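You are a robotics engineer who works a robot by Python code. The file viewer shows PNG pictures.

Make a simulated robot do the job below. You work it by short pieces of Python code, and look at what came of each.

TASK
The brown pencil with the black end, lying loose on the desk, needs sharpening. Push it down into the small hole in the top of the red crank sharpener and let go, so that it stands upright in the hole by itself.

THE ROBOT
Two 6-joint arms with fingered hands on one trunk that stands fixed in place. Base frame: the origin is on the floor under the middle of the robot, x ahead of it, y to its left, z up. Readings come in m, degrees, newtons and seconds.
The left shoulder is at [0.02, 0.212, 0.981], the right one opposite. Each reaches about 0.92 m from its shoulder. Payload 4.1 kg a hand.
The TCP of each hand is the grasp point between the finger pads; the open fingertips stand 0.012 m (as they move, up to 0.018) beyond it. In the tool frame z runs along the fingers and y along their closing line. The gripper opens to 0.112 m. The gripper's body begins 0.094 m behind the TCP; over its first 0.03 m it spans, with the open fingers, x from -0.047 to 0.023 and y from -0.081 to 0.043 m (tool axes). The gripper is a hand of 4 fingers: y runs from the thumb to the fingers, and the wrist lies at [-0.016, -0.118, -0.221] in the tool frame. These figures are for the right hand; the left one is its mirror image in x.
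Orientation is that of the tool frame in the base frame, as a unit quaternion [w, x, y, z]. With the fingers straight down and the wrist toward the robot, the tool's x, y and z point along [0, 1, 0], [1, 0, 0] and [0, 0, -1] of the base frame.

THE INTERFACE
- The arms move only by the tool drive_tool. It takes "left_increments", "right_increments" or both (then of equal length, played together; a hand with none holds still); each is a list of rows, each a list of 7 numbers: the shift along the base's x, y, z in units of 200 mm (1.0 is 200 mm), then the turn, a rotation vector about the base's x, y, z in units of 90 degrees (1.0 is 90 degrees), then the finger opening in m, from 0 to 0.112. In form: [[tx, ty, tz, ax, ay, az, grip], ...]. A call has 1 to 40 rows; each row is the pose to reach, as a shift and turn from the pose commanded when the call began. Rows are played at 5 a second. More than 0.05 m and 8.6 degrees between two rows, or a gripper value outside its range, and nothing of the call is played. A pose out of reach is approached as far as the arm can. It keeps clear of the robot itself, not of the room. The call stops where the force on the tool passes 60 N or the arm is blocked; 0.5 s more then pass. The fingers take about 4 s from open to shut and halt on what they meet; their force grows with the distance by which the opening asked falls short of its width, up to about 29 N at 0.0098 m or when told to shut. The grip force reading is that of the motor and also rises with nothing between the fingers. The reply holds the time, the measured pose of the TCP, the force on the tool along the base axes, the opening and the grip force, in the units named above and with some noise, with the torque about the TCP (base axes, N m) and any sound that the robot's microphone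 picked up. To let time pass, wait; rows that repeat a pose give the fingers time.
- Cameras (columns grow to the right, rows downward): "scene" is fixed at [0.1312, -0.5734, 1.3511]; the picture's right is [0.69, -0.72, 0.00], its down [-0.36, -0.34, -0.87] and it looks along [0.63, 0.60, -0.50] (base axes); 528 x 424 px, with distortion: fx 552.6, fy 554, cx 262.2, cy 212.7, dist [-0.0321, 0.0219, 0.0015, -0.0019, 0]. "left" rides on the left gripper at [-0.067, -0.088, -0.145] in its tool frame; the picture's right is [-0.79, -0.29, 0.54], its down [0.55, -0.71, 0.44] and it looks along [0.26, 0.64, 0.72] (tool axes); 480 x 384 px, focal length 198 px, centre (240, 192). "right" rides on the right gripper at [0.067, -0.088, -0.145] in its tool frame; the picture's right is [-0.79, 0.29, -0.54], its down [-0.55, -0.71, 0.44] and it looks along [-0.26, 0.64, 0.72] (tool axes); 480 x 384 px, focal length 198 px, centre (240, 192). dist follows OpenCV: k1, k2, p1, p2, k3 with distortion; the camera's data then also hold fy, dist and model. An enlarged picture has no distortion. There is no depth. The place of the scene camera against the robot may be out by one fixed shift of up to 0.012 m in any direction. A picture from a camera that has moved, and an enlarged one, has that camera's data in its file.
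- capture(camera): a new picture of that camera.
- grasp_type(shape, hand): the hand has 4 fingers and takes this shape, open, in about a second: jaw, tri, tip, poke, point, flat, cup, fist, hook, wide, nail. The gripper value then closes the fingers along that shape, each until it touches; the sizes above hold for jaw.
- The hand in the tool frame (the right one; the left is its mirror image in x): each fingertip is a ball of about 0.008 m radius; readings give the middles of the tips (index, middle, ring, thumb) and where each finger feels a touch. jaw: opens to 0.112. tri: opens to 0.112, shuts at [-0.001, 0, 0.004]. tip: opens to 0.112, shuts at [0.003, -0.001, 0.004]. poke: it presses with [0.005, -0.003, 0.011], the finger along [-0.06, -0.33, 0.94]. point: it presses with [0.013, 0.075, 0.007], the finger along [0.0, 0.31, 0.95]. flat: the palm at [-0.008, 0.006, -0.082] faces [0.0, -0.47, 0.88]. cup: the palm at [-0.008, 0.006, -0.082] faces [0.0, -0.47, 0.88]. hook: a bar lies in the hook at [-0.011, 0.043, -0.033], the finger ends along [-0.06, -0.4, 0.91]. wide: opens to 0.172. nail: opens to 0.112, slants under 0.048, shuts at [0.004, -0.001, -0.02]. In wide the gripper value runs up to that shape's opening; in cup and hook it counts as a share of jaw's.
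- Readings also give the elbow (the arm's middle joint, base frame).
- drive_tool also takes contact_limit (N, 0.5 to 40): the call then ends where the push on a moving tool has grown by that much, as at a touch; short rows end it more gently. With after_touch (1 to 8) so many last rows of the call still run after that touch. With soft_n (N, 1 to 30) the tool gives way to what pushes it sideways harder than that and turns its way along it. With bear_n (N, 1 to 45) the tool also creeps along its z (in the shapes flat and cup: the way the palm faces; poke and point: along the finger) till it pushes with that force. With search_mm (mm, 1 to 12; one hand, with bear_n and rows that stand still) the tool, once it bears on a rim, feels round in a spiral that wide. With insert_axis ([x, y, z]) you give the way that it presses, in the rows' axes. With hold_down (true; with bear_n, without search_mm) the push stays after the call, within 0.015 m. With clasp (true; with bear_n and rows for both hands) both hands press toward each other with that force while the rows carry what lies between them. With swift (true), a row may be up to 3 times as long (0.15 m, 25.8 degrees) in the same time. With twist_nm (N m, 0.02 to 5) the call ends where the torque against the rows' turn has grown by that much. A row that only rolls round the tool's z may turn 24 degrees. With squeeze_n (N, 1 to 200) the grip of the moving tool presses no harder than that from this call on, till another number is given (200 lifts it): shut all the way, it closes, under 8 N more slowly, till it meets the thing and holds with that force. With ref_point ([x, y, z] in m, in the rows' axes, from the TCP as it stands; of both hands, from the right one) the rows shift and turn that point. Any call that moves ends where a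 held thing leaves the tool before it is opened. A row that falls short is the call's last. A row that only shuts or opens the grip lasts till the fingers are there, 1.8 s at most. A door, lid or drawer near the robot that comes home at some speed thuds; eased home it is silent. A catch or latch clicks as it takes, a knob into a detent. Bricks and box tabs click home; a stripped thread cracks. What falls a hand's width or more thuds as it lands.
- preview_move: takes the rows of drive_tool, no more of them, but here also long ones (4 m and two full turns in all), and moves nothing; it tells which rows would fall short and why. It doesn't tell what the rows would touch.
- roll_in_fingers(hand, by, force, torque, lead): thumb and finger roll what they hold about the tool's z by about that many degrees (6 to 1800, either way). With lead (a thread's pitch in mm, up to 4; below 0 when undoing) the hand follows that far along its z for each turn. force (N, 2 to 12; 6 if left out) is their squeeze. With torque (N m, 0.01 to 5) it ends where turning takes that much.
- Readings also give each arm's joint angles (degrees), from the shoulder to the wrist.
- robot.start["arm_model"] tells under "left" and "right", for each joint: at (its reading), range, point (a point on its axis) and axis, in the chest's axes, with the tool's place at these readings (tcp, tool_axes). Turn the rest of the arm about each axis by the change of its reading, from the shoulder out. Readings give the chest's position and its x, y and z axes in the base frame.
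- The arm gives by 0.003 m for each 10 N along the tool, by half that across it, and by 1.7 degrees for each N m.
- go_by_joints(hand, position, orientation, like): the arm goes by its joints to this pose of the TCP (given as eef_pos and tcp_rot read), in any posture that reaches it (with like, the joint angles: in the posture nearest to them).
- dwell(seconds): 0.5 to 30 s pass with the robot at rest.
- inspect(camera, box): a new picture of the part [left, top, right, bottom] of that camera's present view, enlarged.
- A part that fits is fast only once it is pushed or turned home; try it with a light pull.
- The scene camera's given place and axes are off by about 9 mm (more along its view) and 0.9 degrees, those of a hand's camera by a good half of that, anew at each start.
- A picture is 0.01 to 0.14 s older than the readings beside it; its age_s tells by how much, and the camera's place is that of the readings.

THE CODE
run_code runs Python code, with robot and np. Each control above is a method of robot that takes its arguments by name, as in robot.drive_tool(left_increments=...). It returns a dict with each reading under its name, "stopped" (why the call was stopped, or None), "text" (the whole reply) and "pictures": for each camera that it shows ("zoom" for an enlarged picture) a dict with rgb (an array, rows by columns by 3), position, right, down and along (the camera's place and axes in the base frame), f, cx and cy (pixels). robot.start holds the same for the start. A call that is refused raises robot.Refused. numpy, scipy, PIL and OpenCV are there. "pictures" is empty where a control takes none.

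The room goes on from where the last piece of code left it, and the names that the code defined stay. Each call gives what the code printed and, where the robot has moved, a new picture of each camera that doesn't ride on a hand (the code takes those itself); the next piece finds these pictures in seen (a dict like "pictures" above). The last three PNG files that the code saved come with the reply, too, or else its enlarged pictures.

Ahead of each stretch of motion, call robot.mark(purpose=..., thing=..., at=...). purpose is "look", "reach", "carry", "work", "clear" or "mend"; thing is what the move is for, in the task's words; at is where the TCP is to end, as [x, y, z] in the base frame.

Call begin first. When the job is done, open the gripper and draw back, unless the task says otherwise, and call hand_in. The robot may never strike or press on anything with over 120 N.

Request:
begin()

```text
The code runs in /workdir/runs/start0.
time: 0.0
left_eef_pos: [0.4495, 0.1135, 1.0548]
left_tcp_rot: [-0.001, 0.788, 0.616, -0.001]
left_ft_force: [0.6, -1.3, 0.3]
left_torque: [0.02, -0.01, 0.01]
left_grip_width: 0.1117
left_finger_force: 0.0
left_shape: jaw
left_fingertips: [[-0.0125, 0.0624, 0.0037], [0.0106, 0.0637, 0.004], [0.0334, 0.0639, -0.0006], [-0.0002, -0.0645, 0.0027]]
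left_joint angles: [-32.2, 6.4, 0.0, 121.2, -48.5, 34.8, 48.3]
left_elbow: [0.0858, 0.3004, 1.3372]
right_eef_pos: [0.5486, -0.3363, 1.0962]
right_tcp_rot: [-0.001, 0.788, 0.616, -0.001]
right_ft_force: [-0.1, 0.0, 0.6]
right_torque: [-0.01, -0.05, 0.0]
right_grip_width: 0.1117
right_finger_force: 0.2
right_shape: jaw
right_fingertips: [[0.0117, 0.0637, 0.0041], [-0.0115, 0.0641, 0.0043], [-0.0348, 0.0645, -0.0003], [-0.0001, -0.0643, 0.002]]
right_joint angles: [-7.8, 12.6, 0.0, 93.1, -42.3, 46.1, 37.5]
right_elbow: [0.1357, -0.3191, 1.3205]
chest position: [-0.0002, -0.0003, 0.9808]
chest axes: [[1.0, 0.0, 0.0], [0.0, 1.0, 0.0], [0.0, 0.0, 1.0]]
at 0 s; pictures: scene
```

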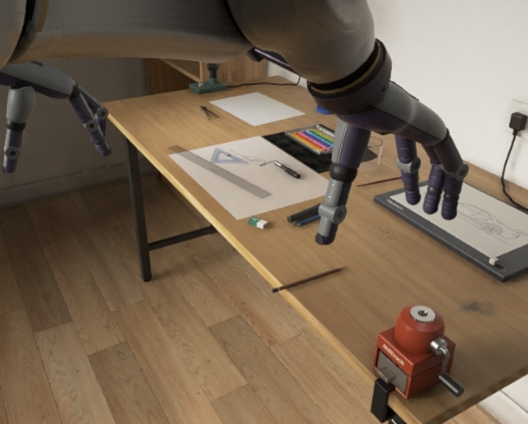

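```python
from PIL import Image
import pickle
def save(p,name,scale=1):
    im=Image.fromarray(p['rgb'])
    if scale!=1: im=im.resize((int(im.width*scale),int(im.height*scale)),Image.LANCZOS)
    im.save(name)
print(robot.start.keys())
print(robot.start['arm_model'])
S0=robot.start['pictures']['scene']
print({k:v for k,v in S0.items() if k!='rgb'})
R0=robot.capture(camera='right')['pictures']['right']
L0=robot.capture(camera='left')['pictures']['left']
for p in (R0,L0): print({k:v for k,v in p.items() if k!='rgb'})
save(R0,'r0.png',2);save(L0,'l0.png',2);save(S0,'s0.png',2)
```

```text
dict_keys(['stopped', 'text', 'time', 'left_eef_pos', 'left_tcp_rot', 'left_ft_force', 'left_torque', 'left_grip_width', 'left_finger_force', 'left_shape', 'left_fingertips', 'left_joint angles', 'left_elbow', 'right_eef_pos', 'right_tcp_rot', 'right_ft_force', 'right_torque', 'right_grip_width', 'right_finger_force', 'right_shape', 'right_fingertips', 'right_joint angles', 'right_elbow', 'chest position', 'chest axes', 'pictures', 'arm_model'])
{'left': {'at': [-32.21, 6.37, 0.0, 121.16, -48.52, 34.81, 48.32], 'range': [[-129.0, 129.0], [-84.0, 118.0], [0.0, 0.0], [2.0, 147.0], [-164.0, 164.0], [-115.0, 115.0], [-172.0, 172.0]], 'point': [[0.02, 0.1566, -0.1514], [0.02, 0.2119, 0.0], [0.0305, 0.2438, 0.1065], [0.0855, 0.2986, 0.3579], [0.1645, 0.243, 0.3506], [0.3389, 0.1586, 0.2971], [0.3798, 0.1485, 0.2412]], 'axis': [[0.0, 0.3429, 0.9394], [0.5331, 0.7948, -0.2901], [0.0, 0.0, 0.0], [0.5331, 0.7948, -0.2901], [-0.671, 0.606, 0.4272], [0.7392, 0.5016, 0.4494], [-0.584, 0.1451, 0.7987]], 'slides': [False, False, False, False, False, False, False], 'tcp': [0.4496, 0.1141, 0.0758], 'tool_axes': [[0.2411, 0.9705, 0.0], [0.9705, -0.2411, -0.0001], [-0.0001, 0.0, -1.0]]}, 'right': {'at': [-7.84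, 12.62, 0.0, 93.11, -42.31, 46.1, 37.51], 'range': [[-129.0, 129.0], [-84.0, 118.0], [0.0, 0.0], [2.0, 147.0], [-164.0, 164.0], [-115.0, 115.0], [-172.0, 172.0]], 'point': [[0.02, -0.1566, -0.1514], [0.02, -0.2119, 0.0], [0.0442, -0.2462, 0.1035], [0.1357, -0.3188, 0.3392], [0.2311, -0.3101, 0.3537], [0.4308, -0.3243, 0.3366], [0.4717, -0.3344, 0.2807]], 'axis': [[0.0, 0.3429, -0.9394], [-0.1364, 0.9306, 0.3397], [0.0, 0.0, 0.0], [-0.1364, 0.9306, 0.3397], [0.9536, 0.2162, -0.2096], [-0.2816, 0.887, -0.366], [0.5843, -0.144, -0.7986]], 'slides': [False, False, False, False, False, False, False], 'tcp': [0.5495, -0.3365, 0.1152], 'tool_axes': [[0.2401, 0.9708, 0.0006], [0.9708, -0.2401, 0.0], [0.0001, 0.0006, -1.0]]}}
{'position': array([ 0.1312, -0.5734,  1.3511]), 'right': array([ 0.6907, -0.7231,  0.    ]), 'down': array([-0.3612, -0.345 , -0.8663]), 'along': array([ 0.6265,  0.5984, -0.4995]), 'f': 552.6, 'cx': 262.2, 'cy': 212.7, 'fy': 554.0, 'dist': array([-0.0321,  0.0219,  0.0015, -0.0019,  0.    ]), 'model': 'radial', 'age_s': 0.032}
{'position': array([ 0.4804, -0.2513,  1.2412]), 'right': array([ 0.0896, -0.8383,  0.5378]), 'down': array([-0.8222, -0.367 , -0.4349]), 'along': array([ 0.562 , -0.4033, -0.7222]), 'f': 197.9, 'cx': 240.0, 'cy': 192.0, 'age_s': 0.038}
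{'position': array([0.3487, 0.0702, 1.2002]), 'right': array([-0.4703, -0.7002, -0.5371]), 'down': array([-0.5566,  0.7077, -0.4353]), 'along': array([ 0.6849,  0.0943, -0.7225]), 'f': 197.9, 'cx': 240.0, 'cy': 192.0, 'age_s': 0.044}
at 0 s; pictures: r0.png, l0.png, s0.png
```

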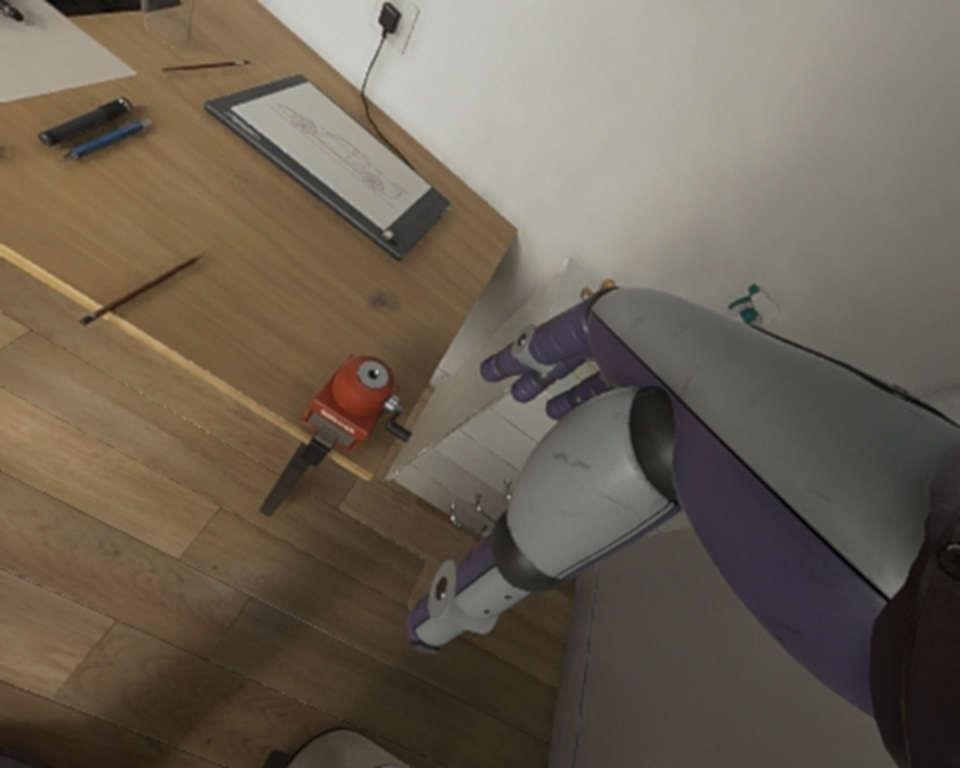

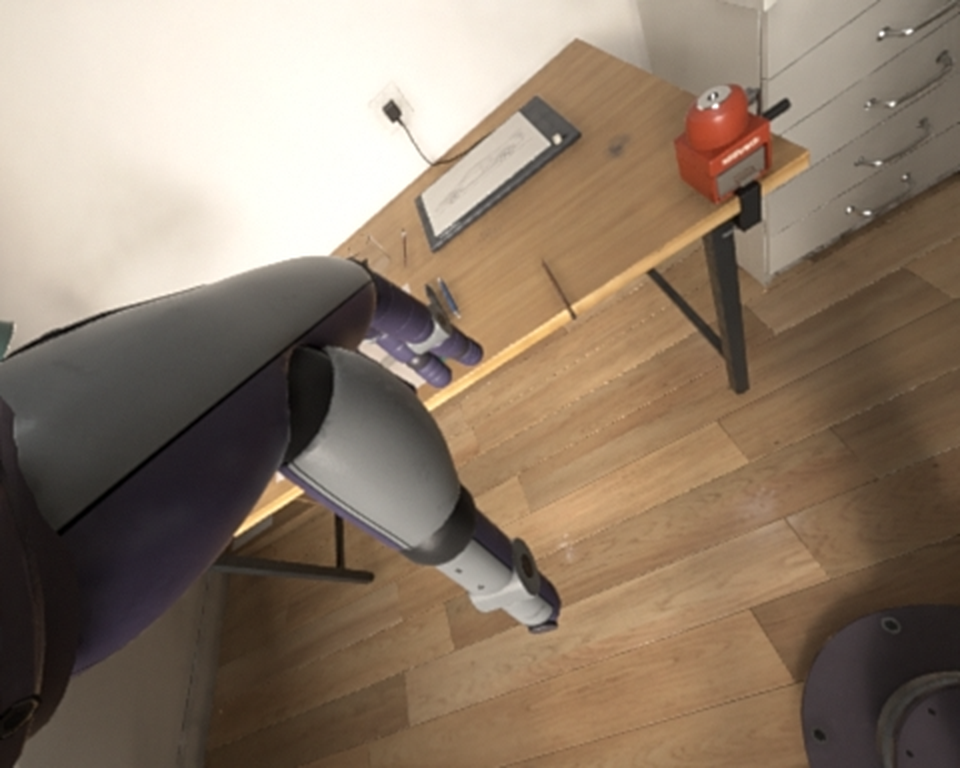

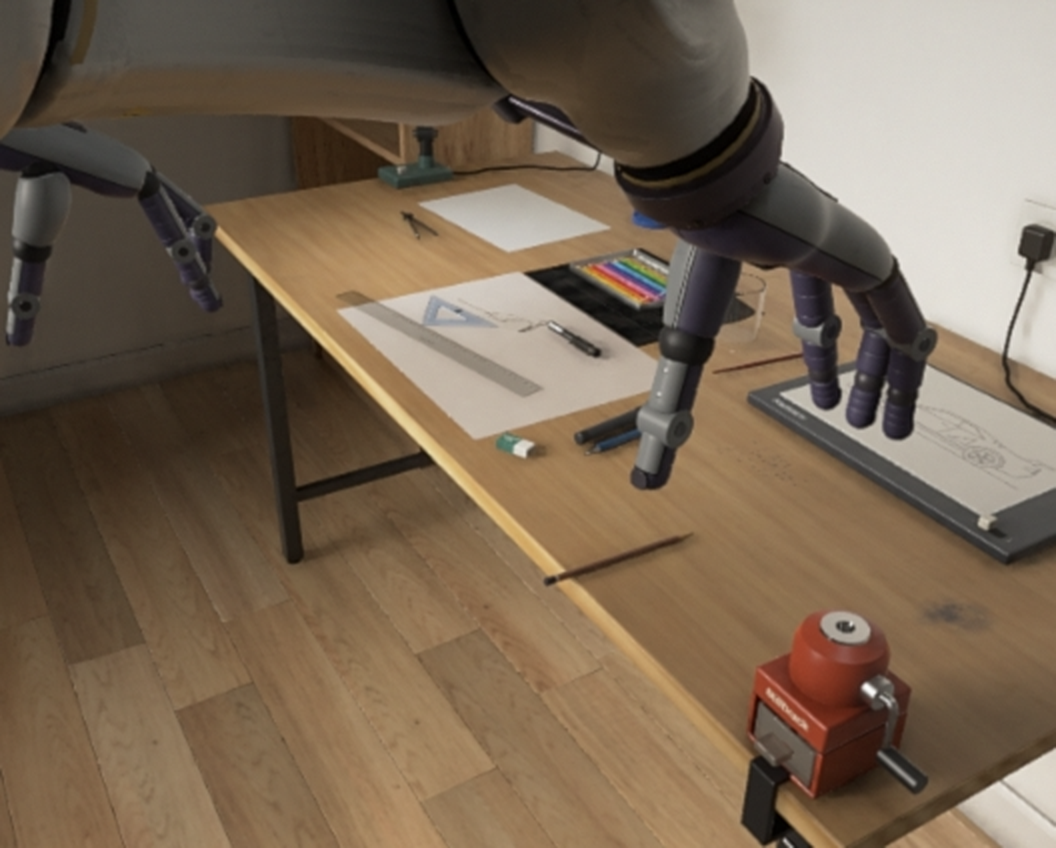

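```python
def zoom(cam,box,name=None,scale=2):
    r=robot.inspect(camera=cam,box=box)
    p=r['pictures']['zoom']
    print(cam,box,p['rgb'].shape,{k:v for k,v in p.items() if k!='rgb'})
    if name: save(p,name,scale)
    return p
Zsp=zoom('scene',[262,240,358,317],'a.png')
Zrp=zoom('right',[30,108,118,178],'b.png')
Zlp=zoom('left',[240,112,320,176],'c.png')
```

```text
scene [262, 240, 358, 317] (425, 528, 3) {'position': array([ 0.1312, -0.5734,  1.3511]), 'right': array([ 0.6907, -0.7231,  0.    ]), 'down': array([-0.3612, -0.345 , -0.8663]), 'along': array([ 0.6265,  0.5984, -0.4995]), 'f': 3031.5, 'cx': 0.8, 'cy': -148.2, 'age_s': 0.032}
right [30, 108, 118, 178] (384, 480, 3) {'position': array([ 0.4804, -0.2513,  1.2412]), 'right': array([ 0.0896, -0.8383,  0.5378]), 'down': array([-0.8222, -0.367 , -0.4349]), 'along': array([ 0.562 , -0.4033, -0.7222]), 'f': 1079.3, 'cx': 1145.5, 'cy': 459.3, 'age_s': 0.038}
left [240, 112, 320, 176] (384, 480, 3) {'position': array([0.3487, 0.0702, 1.2002]), 'right': array([-0.4703, -0.7002, -0.5371]), 'down': array([-0.5566,  0.7077, -0.4353]), 'along': array([ 0.6849,  0.0943, -0.7225]), 'f': 1187.3, 'cx': 0.0, 'cy': 480.0, 'age_s': 0.044}
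at 0 s; pictures: a.png, b.png, c.png
```

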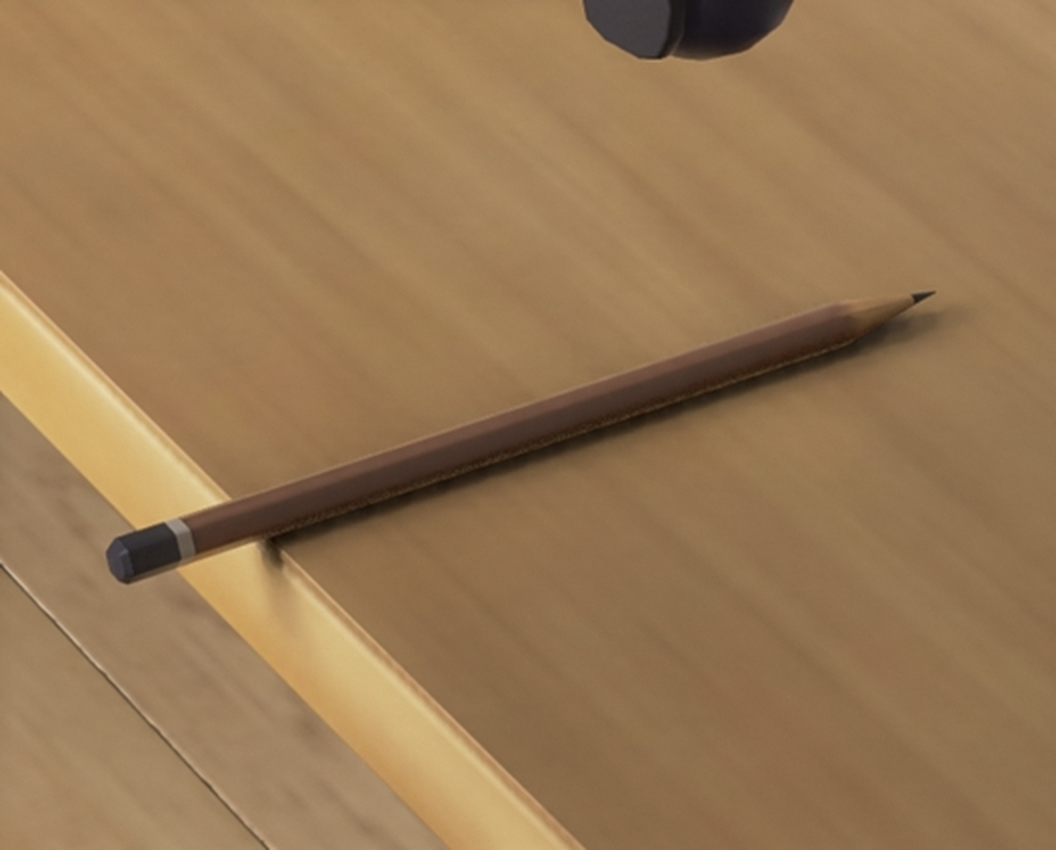

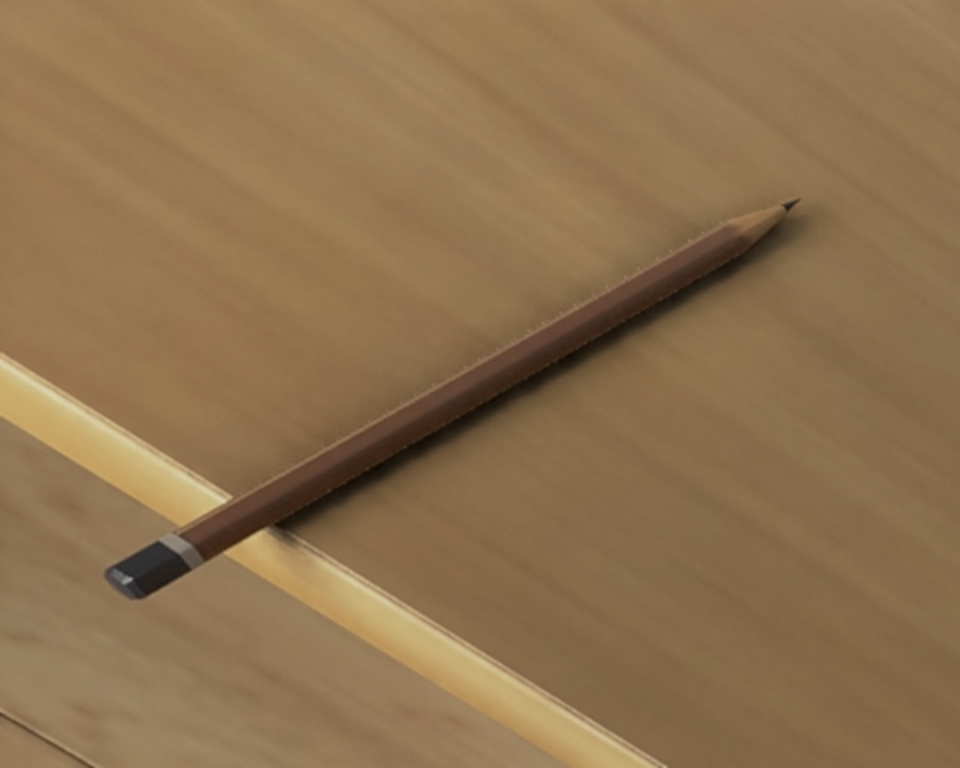

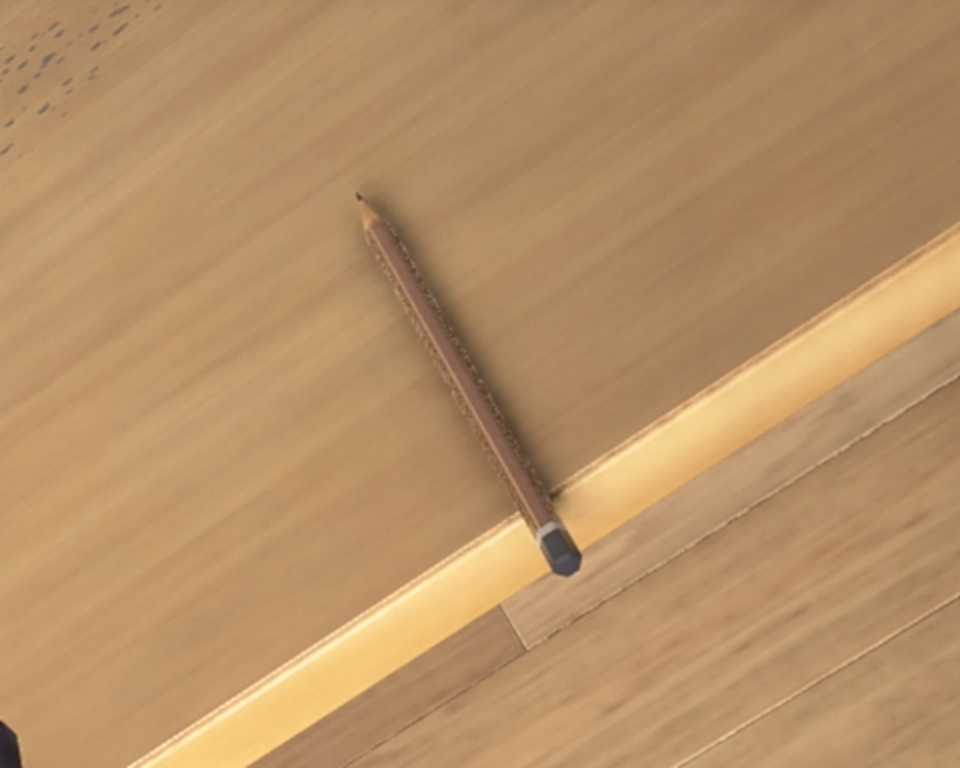

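```python
Zss=zoom('scene',[376,290,470,365],'a2.png')
Zrs=zoom('right',[140,168,220,232],'b2.png')
Zls=zoom('left',[325,38,405,102],'c2.png')
```

```text
scene [376, 290, 470, 365] (425, 528, 3) {'position': array([ 0.1312, -0.5734,  1.3511]), 'right': array([ 0.6907, -0.7231,  0.    ]), 'down': array([-0.3612, -0.345 , -0.8663]), 'along': array([ 0.6265,  0.5984, -0.4995]), 'f': 3060.5, 'cx': -632.0, 'cy': -424.3, 'age_s': 0.032}
right [140, 168, 220, 232] (384, 480, 3) {'position': array([ 0.4804, -0.2513,  1.2412]), 'right': array([ 0.0896, -0.8383,  0.5378]), 'down': array([-0.8222, -0.367 , -0.4349]), 'along': array([ 0.562 , -0.4033, -0.7222]), 'f': 1187.3, 'cx': 600.0, 'cy': 144.0, 'age_s': 0.038}
left [325, 38, 405, 102] (384, 480, 3) {'position': array([0.3487, 0.0702, 1.2002]), 'right': array([-0.4703, -0.7002, -0.5371]), 'down': array([-0.5566,  0.7077, -0.4353]), 'along': array([ 0.6849,  0.0943, -0.7225]), 'f': 1187.3, 'cx': -510.0, 'cy': 924.0, 'age_s': 0.044}
at 0 s; pictures: a2.png, b2.png, c2.png
```

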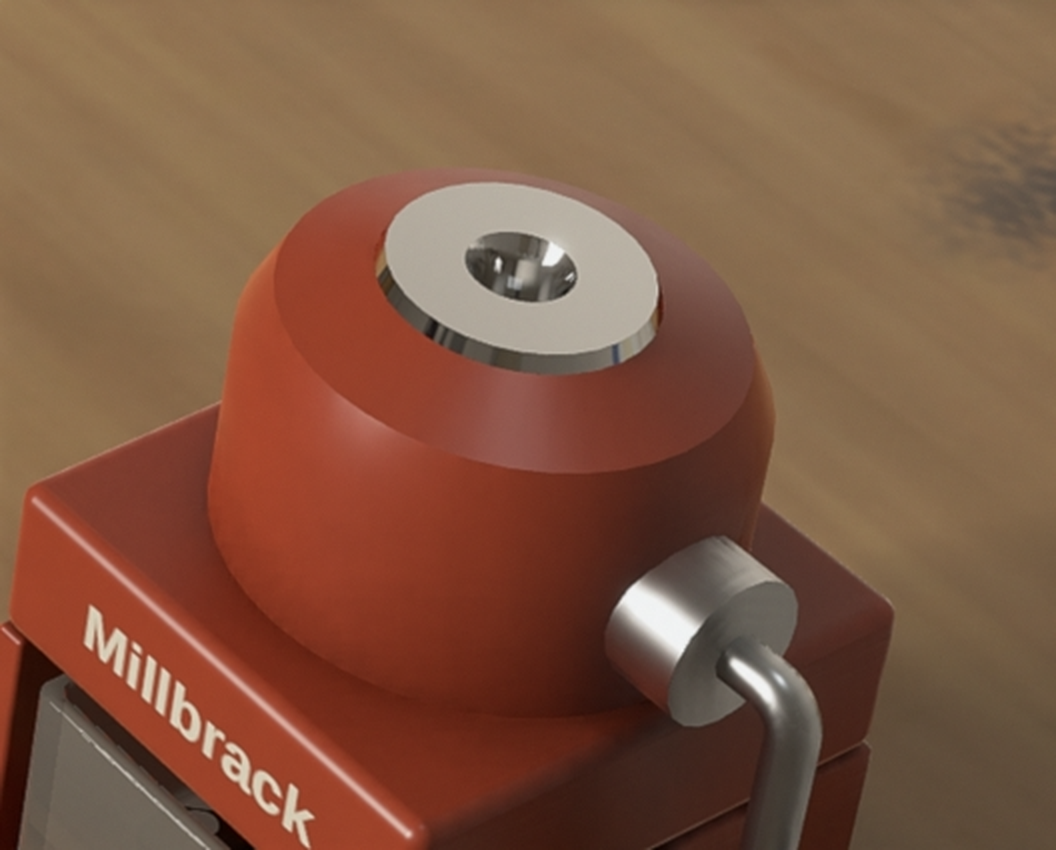

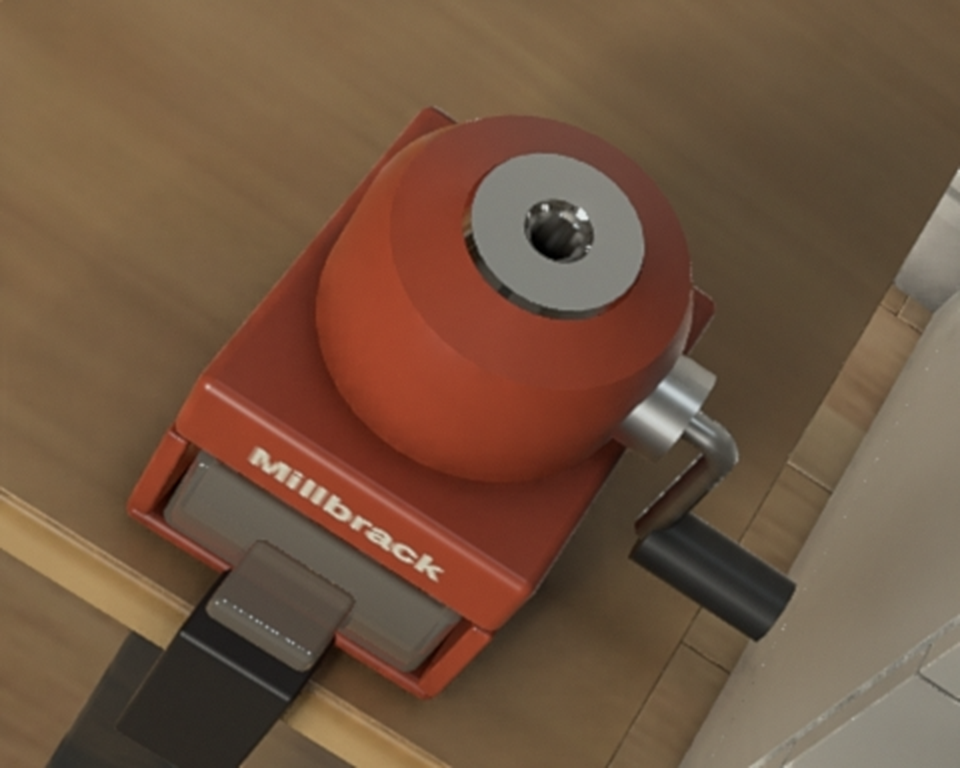

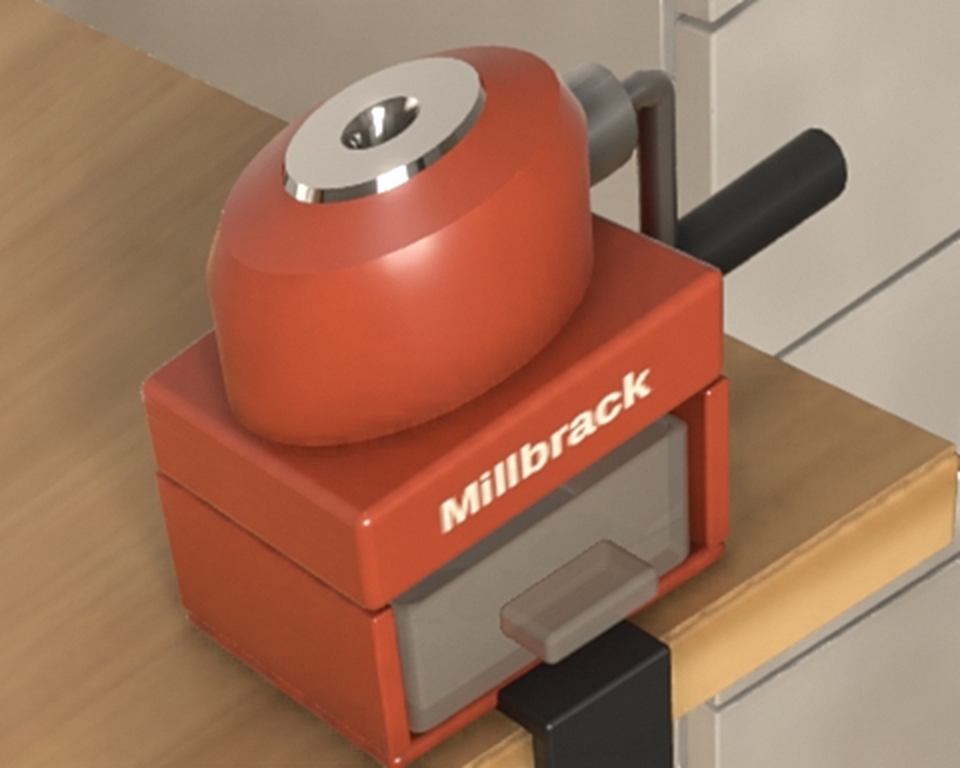

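```python
from scipy.spatial.transform import Rotation as Rot
np.set_printoptions(precision=4,suppress=True,linewidth=150)
def ray(p,u,v,s=2):
    u=u/s;v=v/s
    d=p['along']+p['right']*(u-p['cx'])/p['f']+p['down']*(v-p['cy'])/p.get('fy',p['f'])
    return np.array(p['position']),d/np.linalg.norm(d)
def tri(rays):
    A=np.zeros((3,3));b=np.zeros(3)
    for o,d in rays:
        M=np.eye(3)-np.outer(d,d);A+=M;b+=M@o
    x=np.linalg.solve(A,b)
    return x,np.array([np.linalg.norm(np.cross(x-o,d)) for o,d in rays])
def proj(p,X,s=2):
    d=np.array(X)-p['position'];z=d@p['along']
    return np.array([p['cx']+p['f']*(d@p['right'])/z,p['cy']+p.get('fy',p['f'])*(d@p['down'])/z])*s
obs={
'tip':[('s',Zsp,936,292),('r',Zrp,801,198),('l',Zlp,356,192)],
'end':[('s',Zsp,118,561),('r',Zrp,121,584),('l',Zlp,567,563)],
'hole':[('s',Zss,521.5,267),('r',Zrs,559,231),('l',Zls,380.5,123)],
'c1':[('s',Zss,33,495),('r',Zrs,208,385),('l',Zls,366,521)],
'c2':[('s',Zss,413,835),('r',Zrs,524,592),('l',Zls,719,272)],
}
for k,o in obs.items():
    rs=[ray(p,u,v) for c,p,u,v in o]
    print(k,tri(rs),'| r+l',tri(rs[1:]),'| s+r',tri(rs[:2]))
Zb=zoom('right',[65,5,145,69],'a.png')
Zf=zoom('scene',[305,130,475,266],'b.png')
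Zf2=zoom('scene',[0,85,120,181],'c.png')
```

```text
tip (array([ 0.8842, -0.0929,  0.7402]), array([0.0146, 0.0046, 0.0104])) | r+l (array([ 0.888 , -0.0942,  0.7469]), array([0.0031, 0.0031])) | s+r (array([ 0.9002, -0.0826,  0.7165]), array([0.0085, 0.0085]))
end (array([ 0.7302, -0.0407,  0.7374]), array([0.0136, 0.0031, 0.011 ])) | r+l (array([ 0.7333, -0.0428,  0.745 ]), array([0.0041, 0.0041])) | s+r (array([ 0.7409, -0.0272,  0.7121]), array([0.0065, 0.0065]))
hole (array([ 0.729 , -0.3249,  0.8512]), array([0.0122, 0.0049, 0.0077])) | r+l (array([ 0.7332, -0.3264,  0.8557]), array([0.0018, 0.0018])) | s+r (array([ 0.731 , -0.3245,  0.843 ]), array([0.0082, 0.0082]))
c1 (array([ 0.6986, -0.2793,  0.8038]), array([0.0124, 0.0049, 0.0081])) | r+l (array([ 0.7031, -0.2811,  0.808 ]), array([0.0021, 0.0021])) | s+r (array([ 0.7006, -0.2779,  0.7939]), array([0.0082, 0.0082]))
c2 (array([ 0.6775, -0.3474,  0.8054]), array([0.0123, 0.0049, 0.0077])) | r+l (array([ 0.6816, -0.3487,  0.8103]), array([0.0016, 0.0016])) | s+r (array([ 0.6788, -0.3469,  0.7967]), array([0.0082, 0.0082]))
right [65, 5, 145, 69] (384, 480, 3) {'position': array([ 0.4804, -0.2513,  1.2412]), 'right': array([ 0.0896, -0.8383,  0.5378]), 'down': array([-0.8222, -0.367 , -0.4349]), 'along': array([ 0.562 , -0.4033, -0.7222]), 'f': 1187.3, 'cx': 1050.0, 'cy': 1122.0, 'age_s': 0.038}
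scene [305, 130, 475, 266] (425, 528, 3) {'position': array([ 0.1312, -0.5734,  1.3511]), 'right': array([ 0.6907, -0.7231,  0.    ]), 'down': array([-0.3612, -0.345 , -0.8663]), 'along': array([ 0.6265,  0.5984, -0.4995]), 'f': 1700.6, 'cx': -131.9, 'cy': 258.4, 'age_s': 0.032}
scene [0, 85, 120, 181] (425, 528, 3) {'position': array([ 0.1312, -0.5734,  1.3511]), 'right': array([ 0.6907, -0.7231,  0.    ]), 'down': array([-0.3612, -0.345 , -0.8663]), 'along': array([ 0.6265,  0.5984, -0.4995]), 'f': 2408.2, 'cx': 1148.2, 'cy': 561.2, 'age_s': 0.032}
at 0 s; pictures: a.png, b.png, c.png
```

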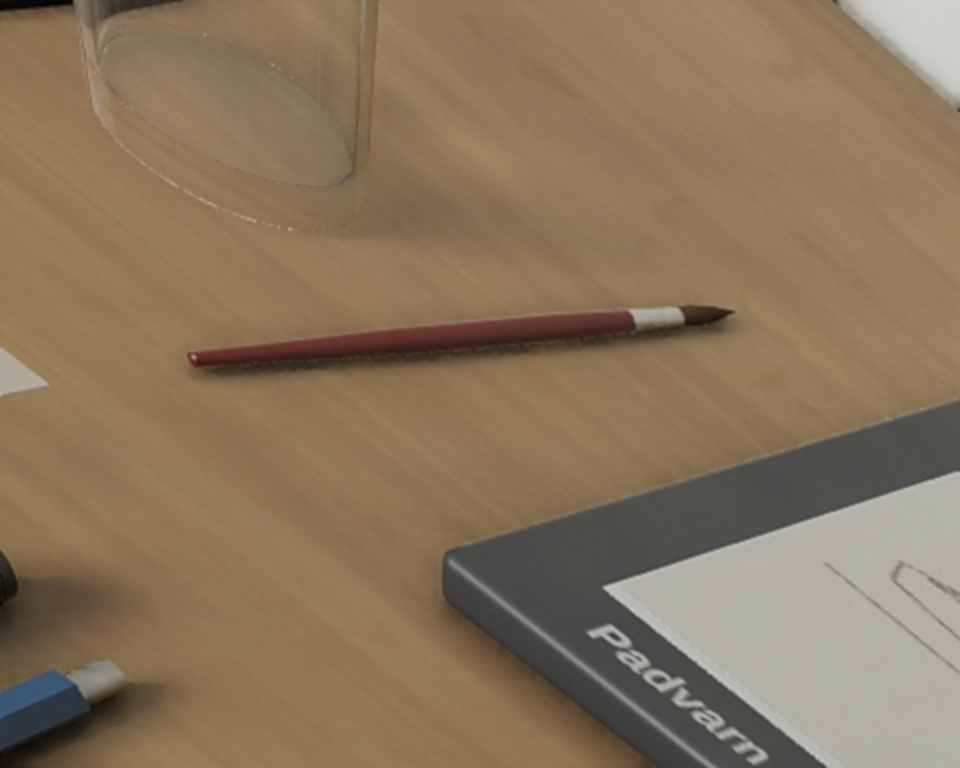

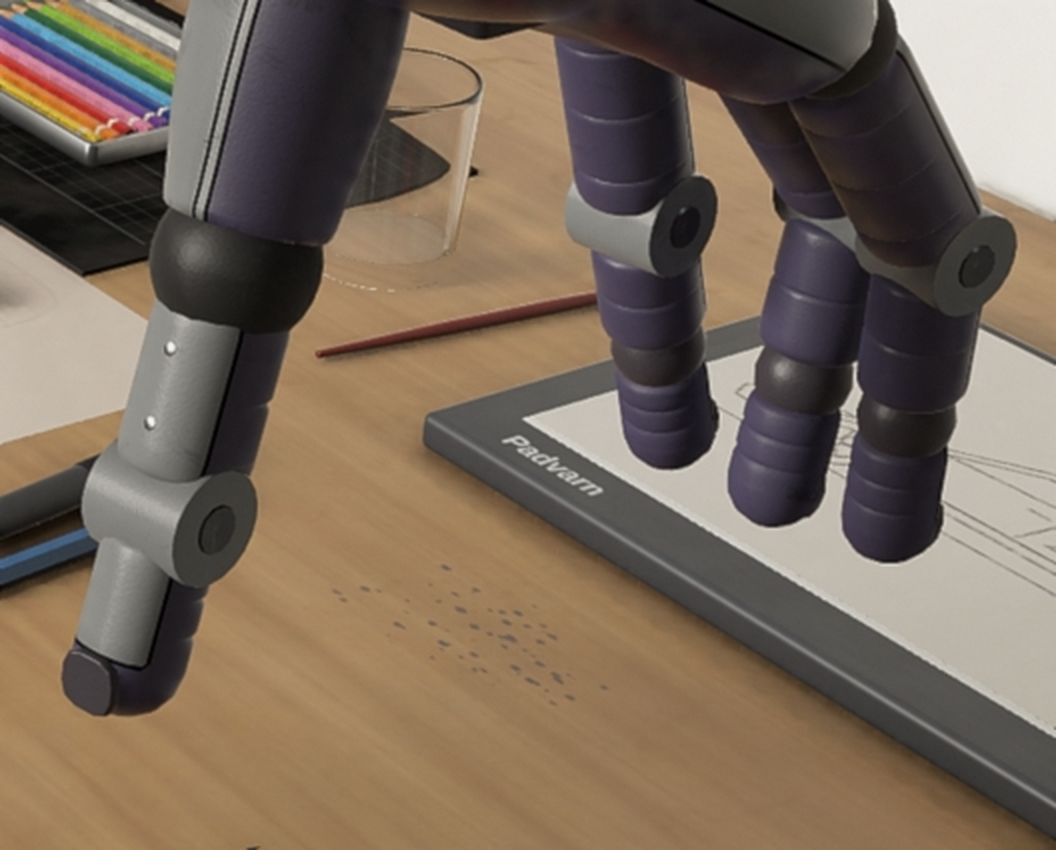

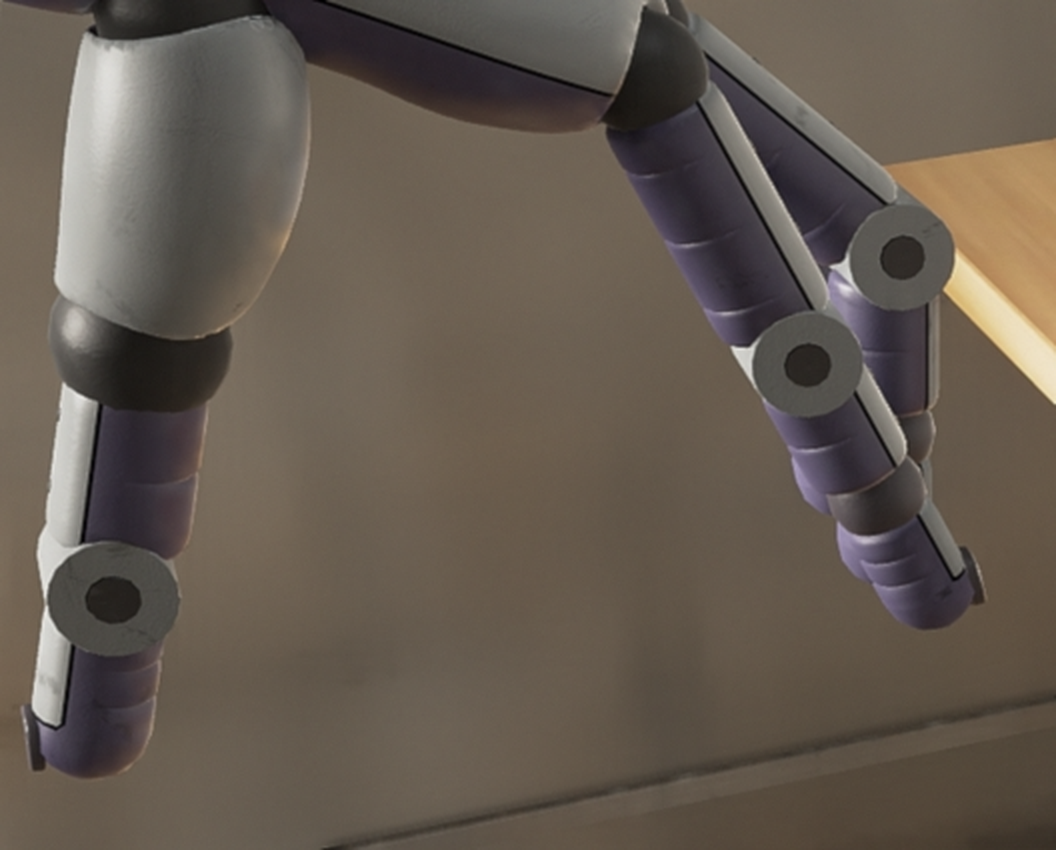

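```python
import cv2
def Rq(q): return Rot.from_quat([q[1],q[2],q[3],q[0]]).as_matrix()
def tips(r,h):
    R=Rq(r[h+'_tcp_rot']);return np.array(r[h+'_eef_pos'])+np.array(r[h+'_fingertips'])@R.T
st=robot.start
Zrf=zoom('right',[190,160,400,328]);Zlf=zoom('left',[130,160,330,320])
def overlay(p,pts,name,rad=0.008,s=2):
    im=np.array(Image.fromarray(p['rgb']).resize((p['rgb'].shape[1]*s,p['rgb'].shape[0]*s),Image.LANCZOS))
    for X in pts:
        uv=proj(p,X,s);z=(np.array(X)-p['position'])@p['along']
        cv2.circle(im,(int(uv[0]),int(uv[1])),max(1,int(rad*p['f']/z*s)),(0,255,0),1)
        cv2.circle(im,(int(uv[0]),int(uv[1])),1,(0,255,0),1)
        print(uv,rad*p['f']/z*s)
    Image.fromarray(im).save(name)
overlay(Zrf,tips(st,'right'),'a.png');overlay(Zlf,tips(st,'left'),'b.png');overlay(Zf,tips(st,'right'),'c.png')
print([proj(Zf2,X) for X in tips(st,'left')])
```

```text
right [190, 160, 400, 328] (384, 480, 3) {'position': array([ 0.4804, -0.2513,  1.2412]), 'right': array([ 0.0896, -0.8383,  0.5378]), 'down': array([-0.8222, -0.367 , -0.4349]), 'along': array([ 0.562 , -0.4033, -0.7222]), 'f': 452.3, 'cx': 114.3, 'cy': 73.1, 'age_s': 0.038}
left [130, 160, 330, 320] (384, 480, 3) {'position': array([0.3487, 0.0702, 1.2002]), 'right': array([-0.4703, -0.7002, -0.5371]), 'down': array([-0.5566,  0.7077, -0.4353]), 'along': array([ 0.6849,  0.0943, -0.7225]), 'f': 474.9, 'cx': 264.0, 'cy': 76.8, 'age_s': 0.044}
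[254.465   98.0712] 33.140985726597805
[327.7469 150.4269] 32.207528557596234
[410.1395 192.6058] 31.797698625034453
[ 96.0899 703.7023] 52.693950508870984
[503.7254 102.3726] 34.886232690268244
[426.2111 154.5522] 33.80114428736942
[341.3548 198.1569] 33.40356459780061
[667.9943 734.164 ] 54.848329180198945
[715.5725 338.1343] 47.65861609057655
[823.3215 393.2032] 49.09460834921263
[943.7039 425.2025] 50.85286913261081
[160.4126 564.6527] 54.231305809734415
[array([953.9406, 484.6055]), array([915.6862, 439.4141]), array([869.0616, 370.6284]), array([109.9648, 622.3224])]
at 0 s; pictures: a.png, b.png, c.png
```

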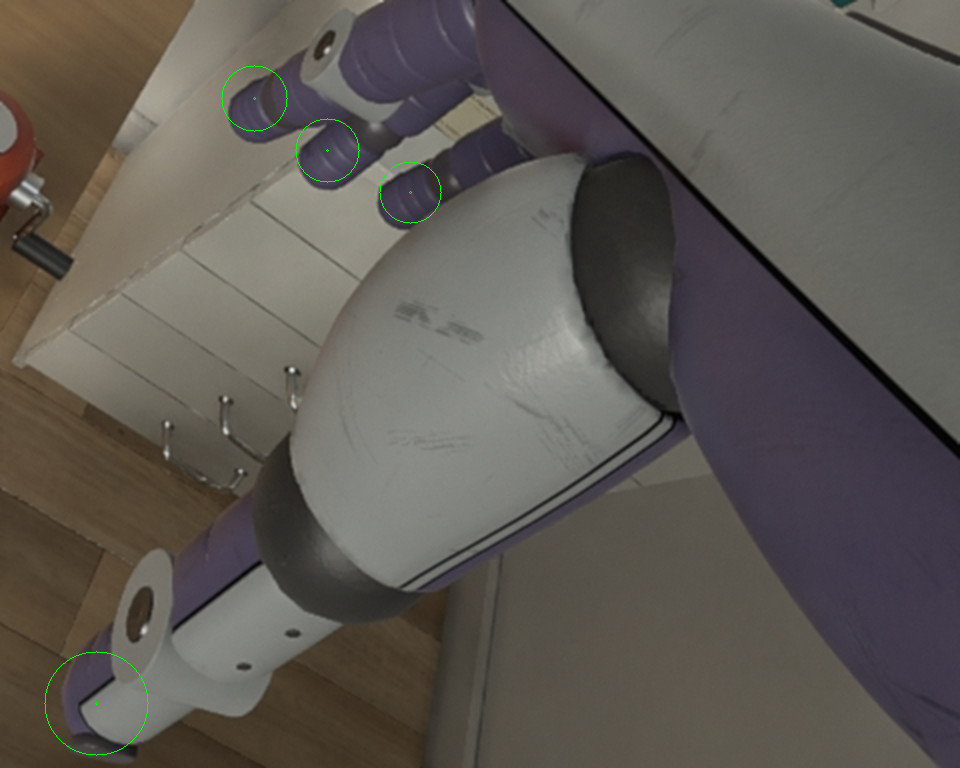

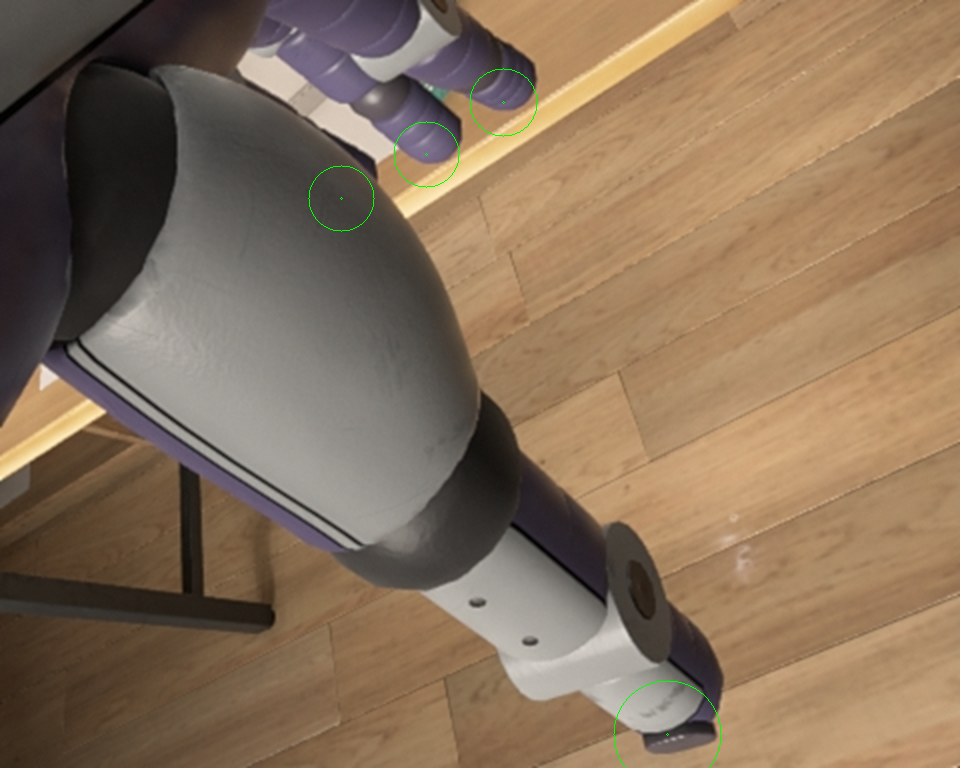

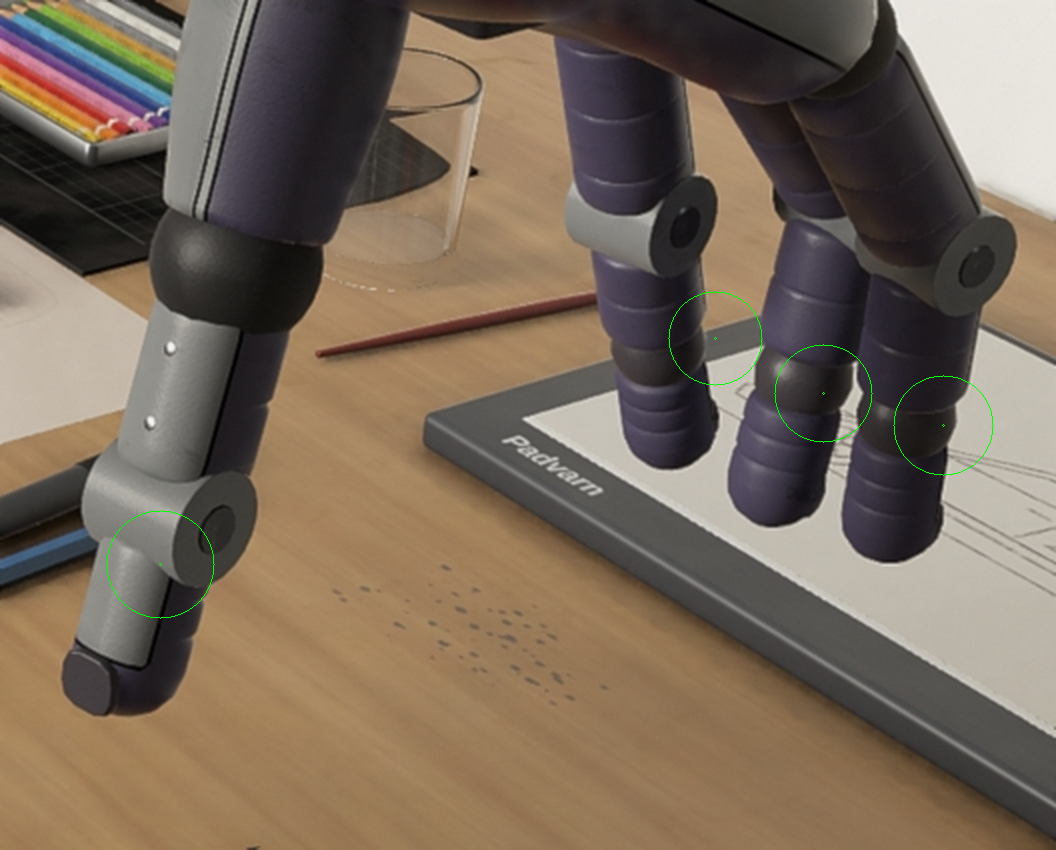

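```python
Zst=zoom('scene',[440,225,528,295],'a.png')
Zrt=zoom('right',[160,85,250,157],'b.png')
Zlt=zoom('left',[200,35,320,131],'c.png')
```

```text
scene [440, 225, 528, 295] (425, 528, 3) {'position': array([ 0.1312, -0.5734,  1.3511]), 'right': array([ 0.6907, -0.7231,  0.    ]), 'down': array([-0.3612, -0.345 , -0.8663]), 'along': array([ 0.6265,  0.5984, -0.4995]), 'f': 3256.3, 'cx': -1052.6, 'cy': -66.7, 'age_s': 0.032}
right [160, 85, 250, 157] (384, 480, 3) {'position': array([ 0.4804, -0.2513,  1.2412]), 'right': array([ 0.0896, -0.8383,  0.5378]), 'down': array([-0.8222, -0.367 , -0.4349]), 'along': array([ 0.562 , -0.4033, -0.7222]), 'f': 1055.4, 'cx': 426.7, 'cy': 570.7, 'age_s': 0.038}
left [200, 35, 320, 131] (384, 480, 3) {'position': array([0.3487, 0.0702, 1.2002]), 'right': array([-0.4703, -0.7002, -0.5371]), 'down': array([-0.5566,  0.7077, -0.4353]), 'along': array([ 0.6849,  0.0943, -0.7225]), 'f': 791.5, 'cx': 160.0, 'cy': 628.0, 'age_s': 0.044}
at 0 s; pictures: a.png, b.png, c.png
```

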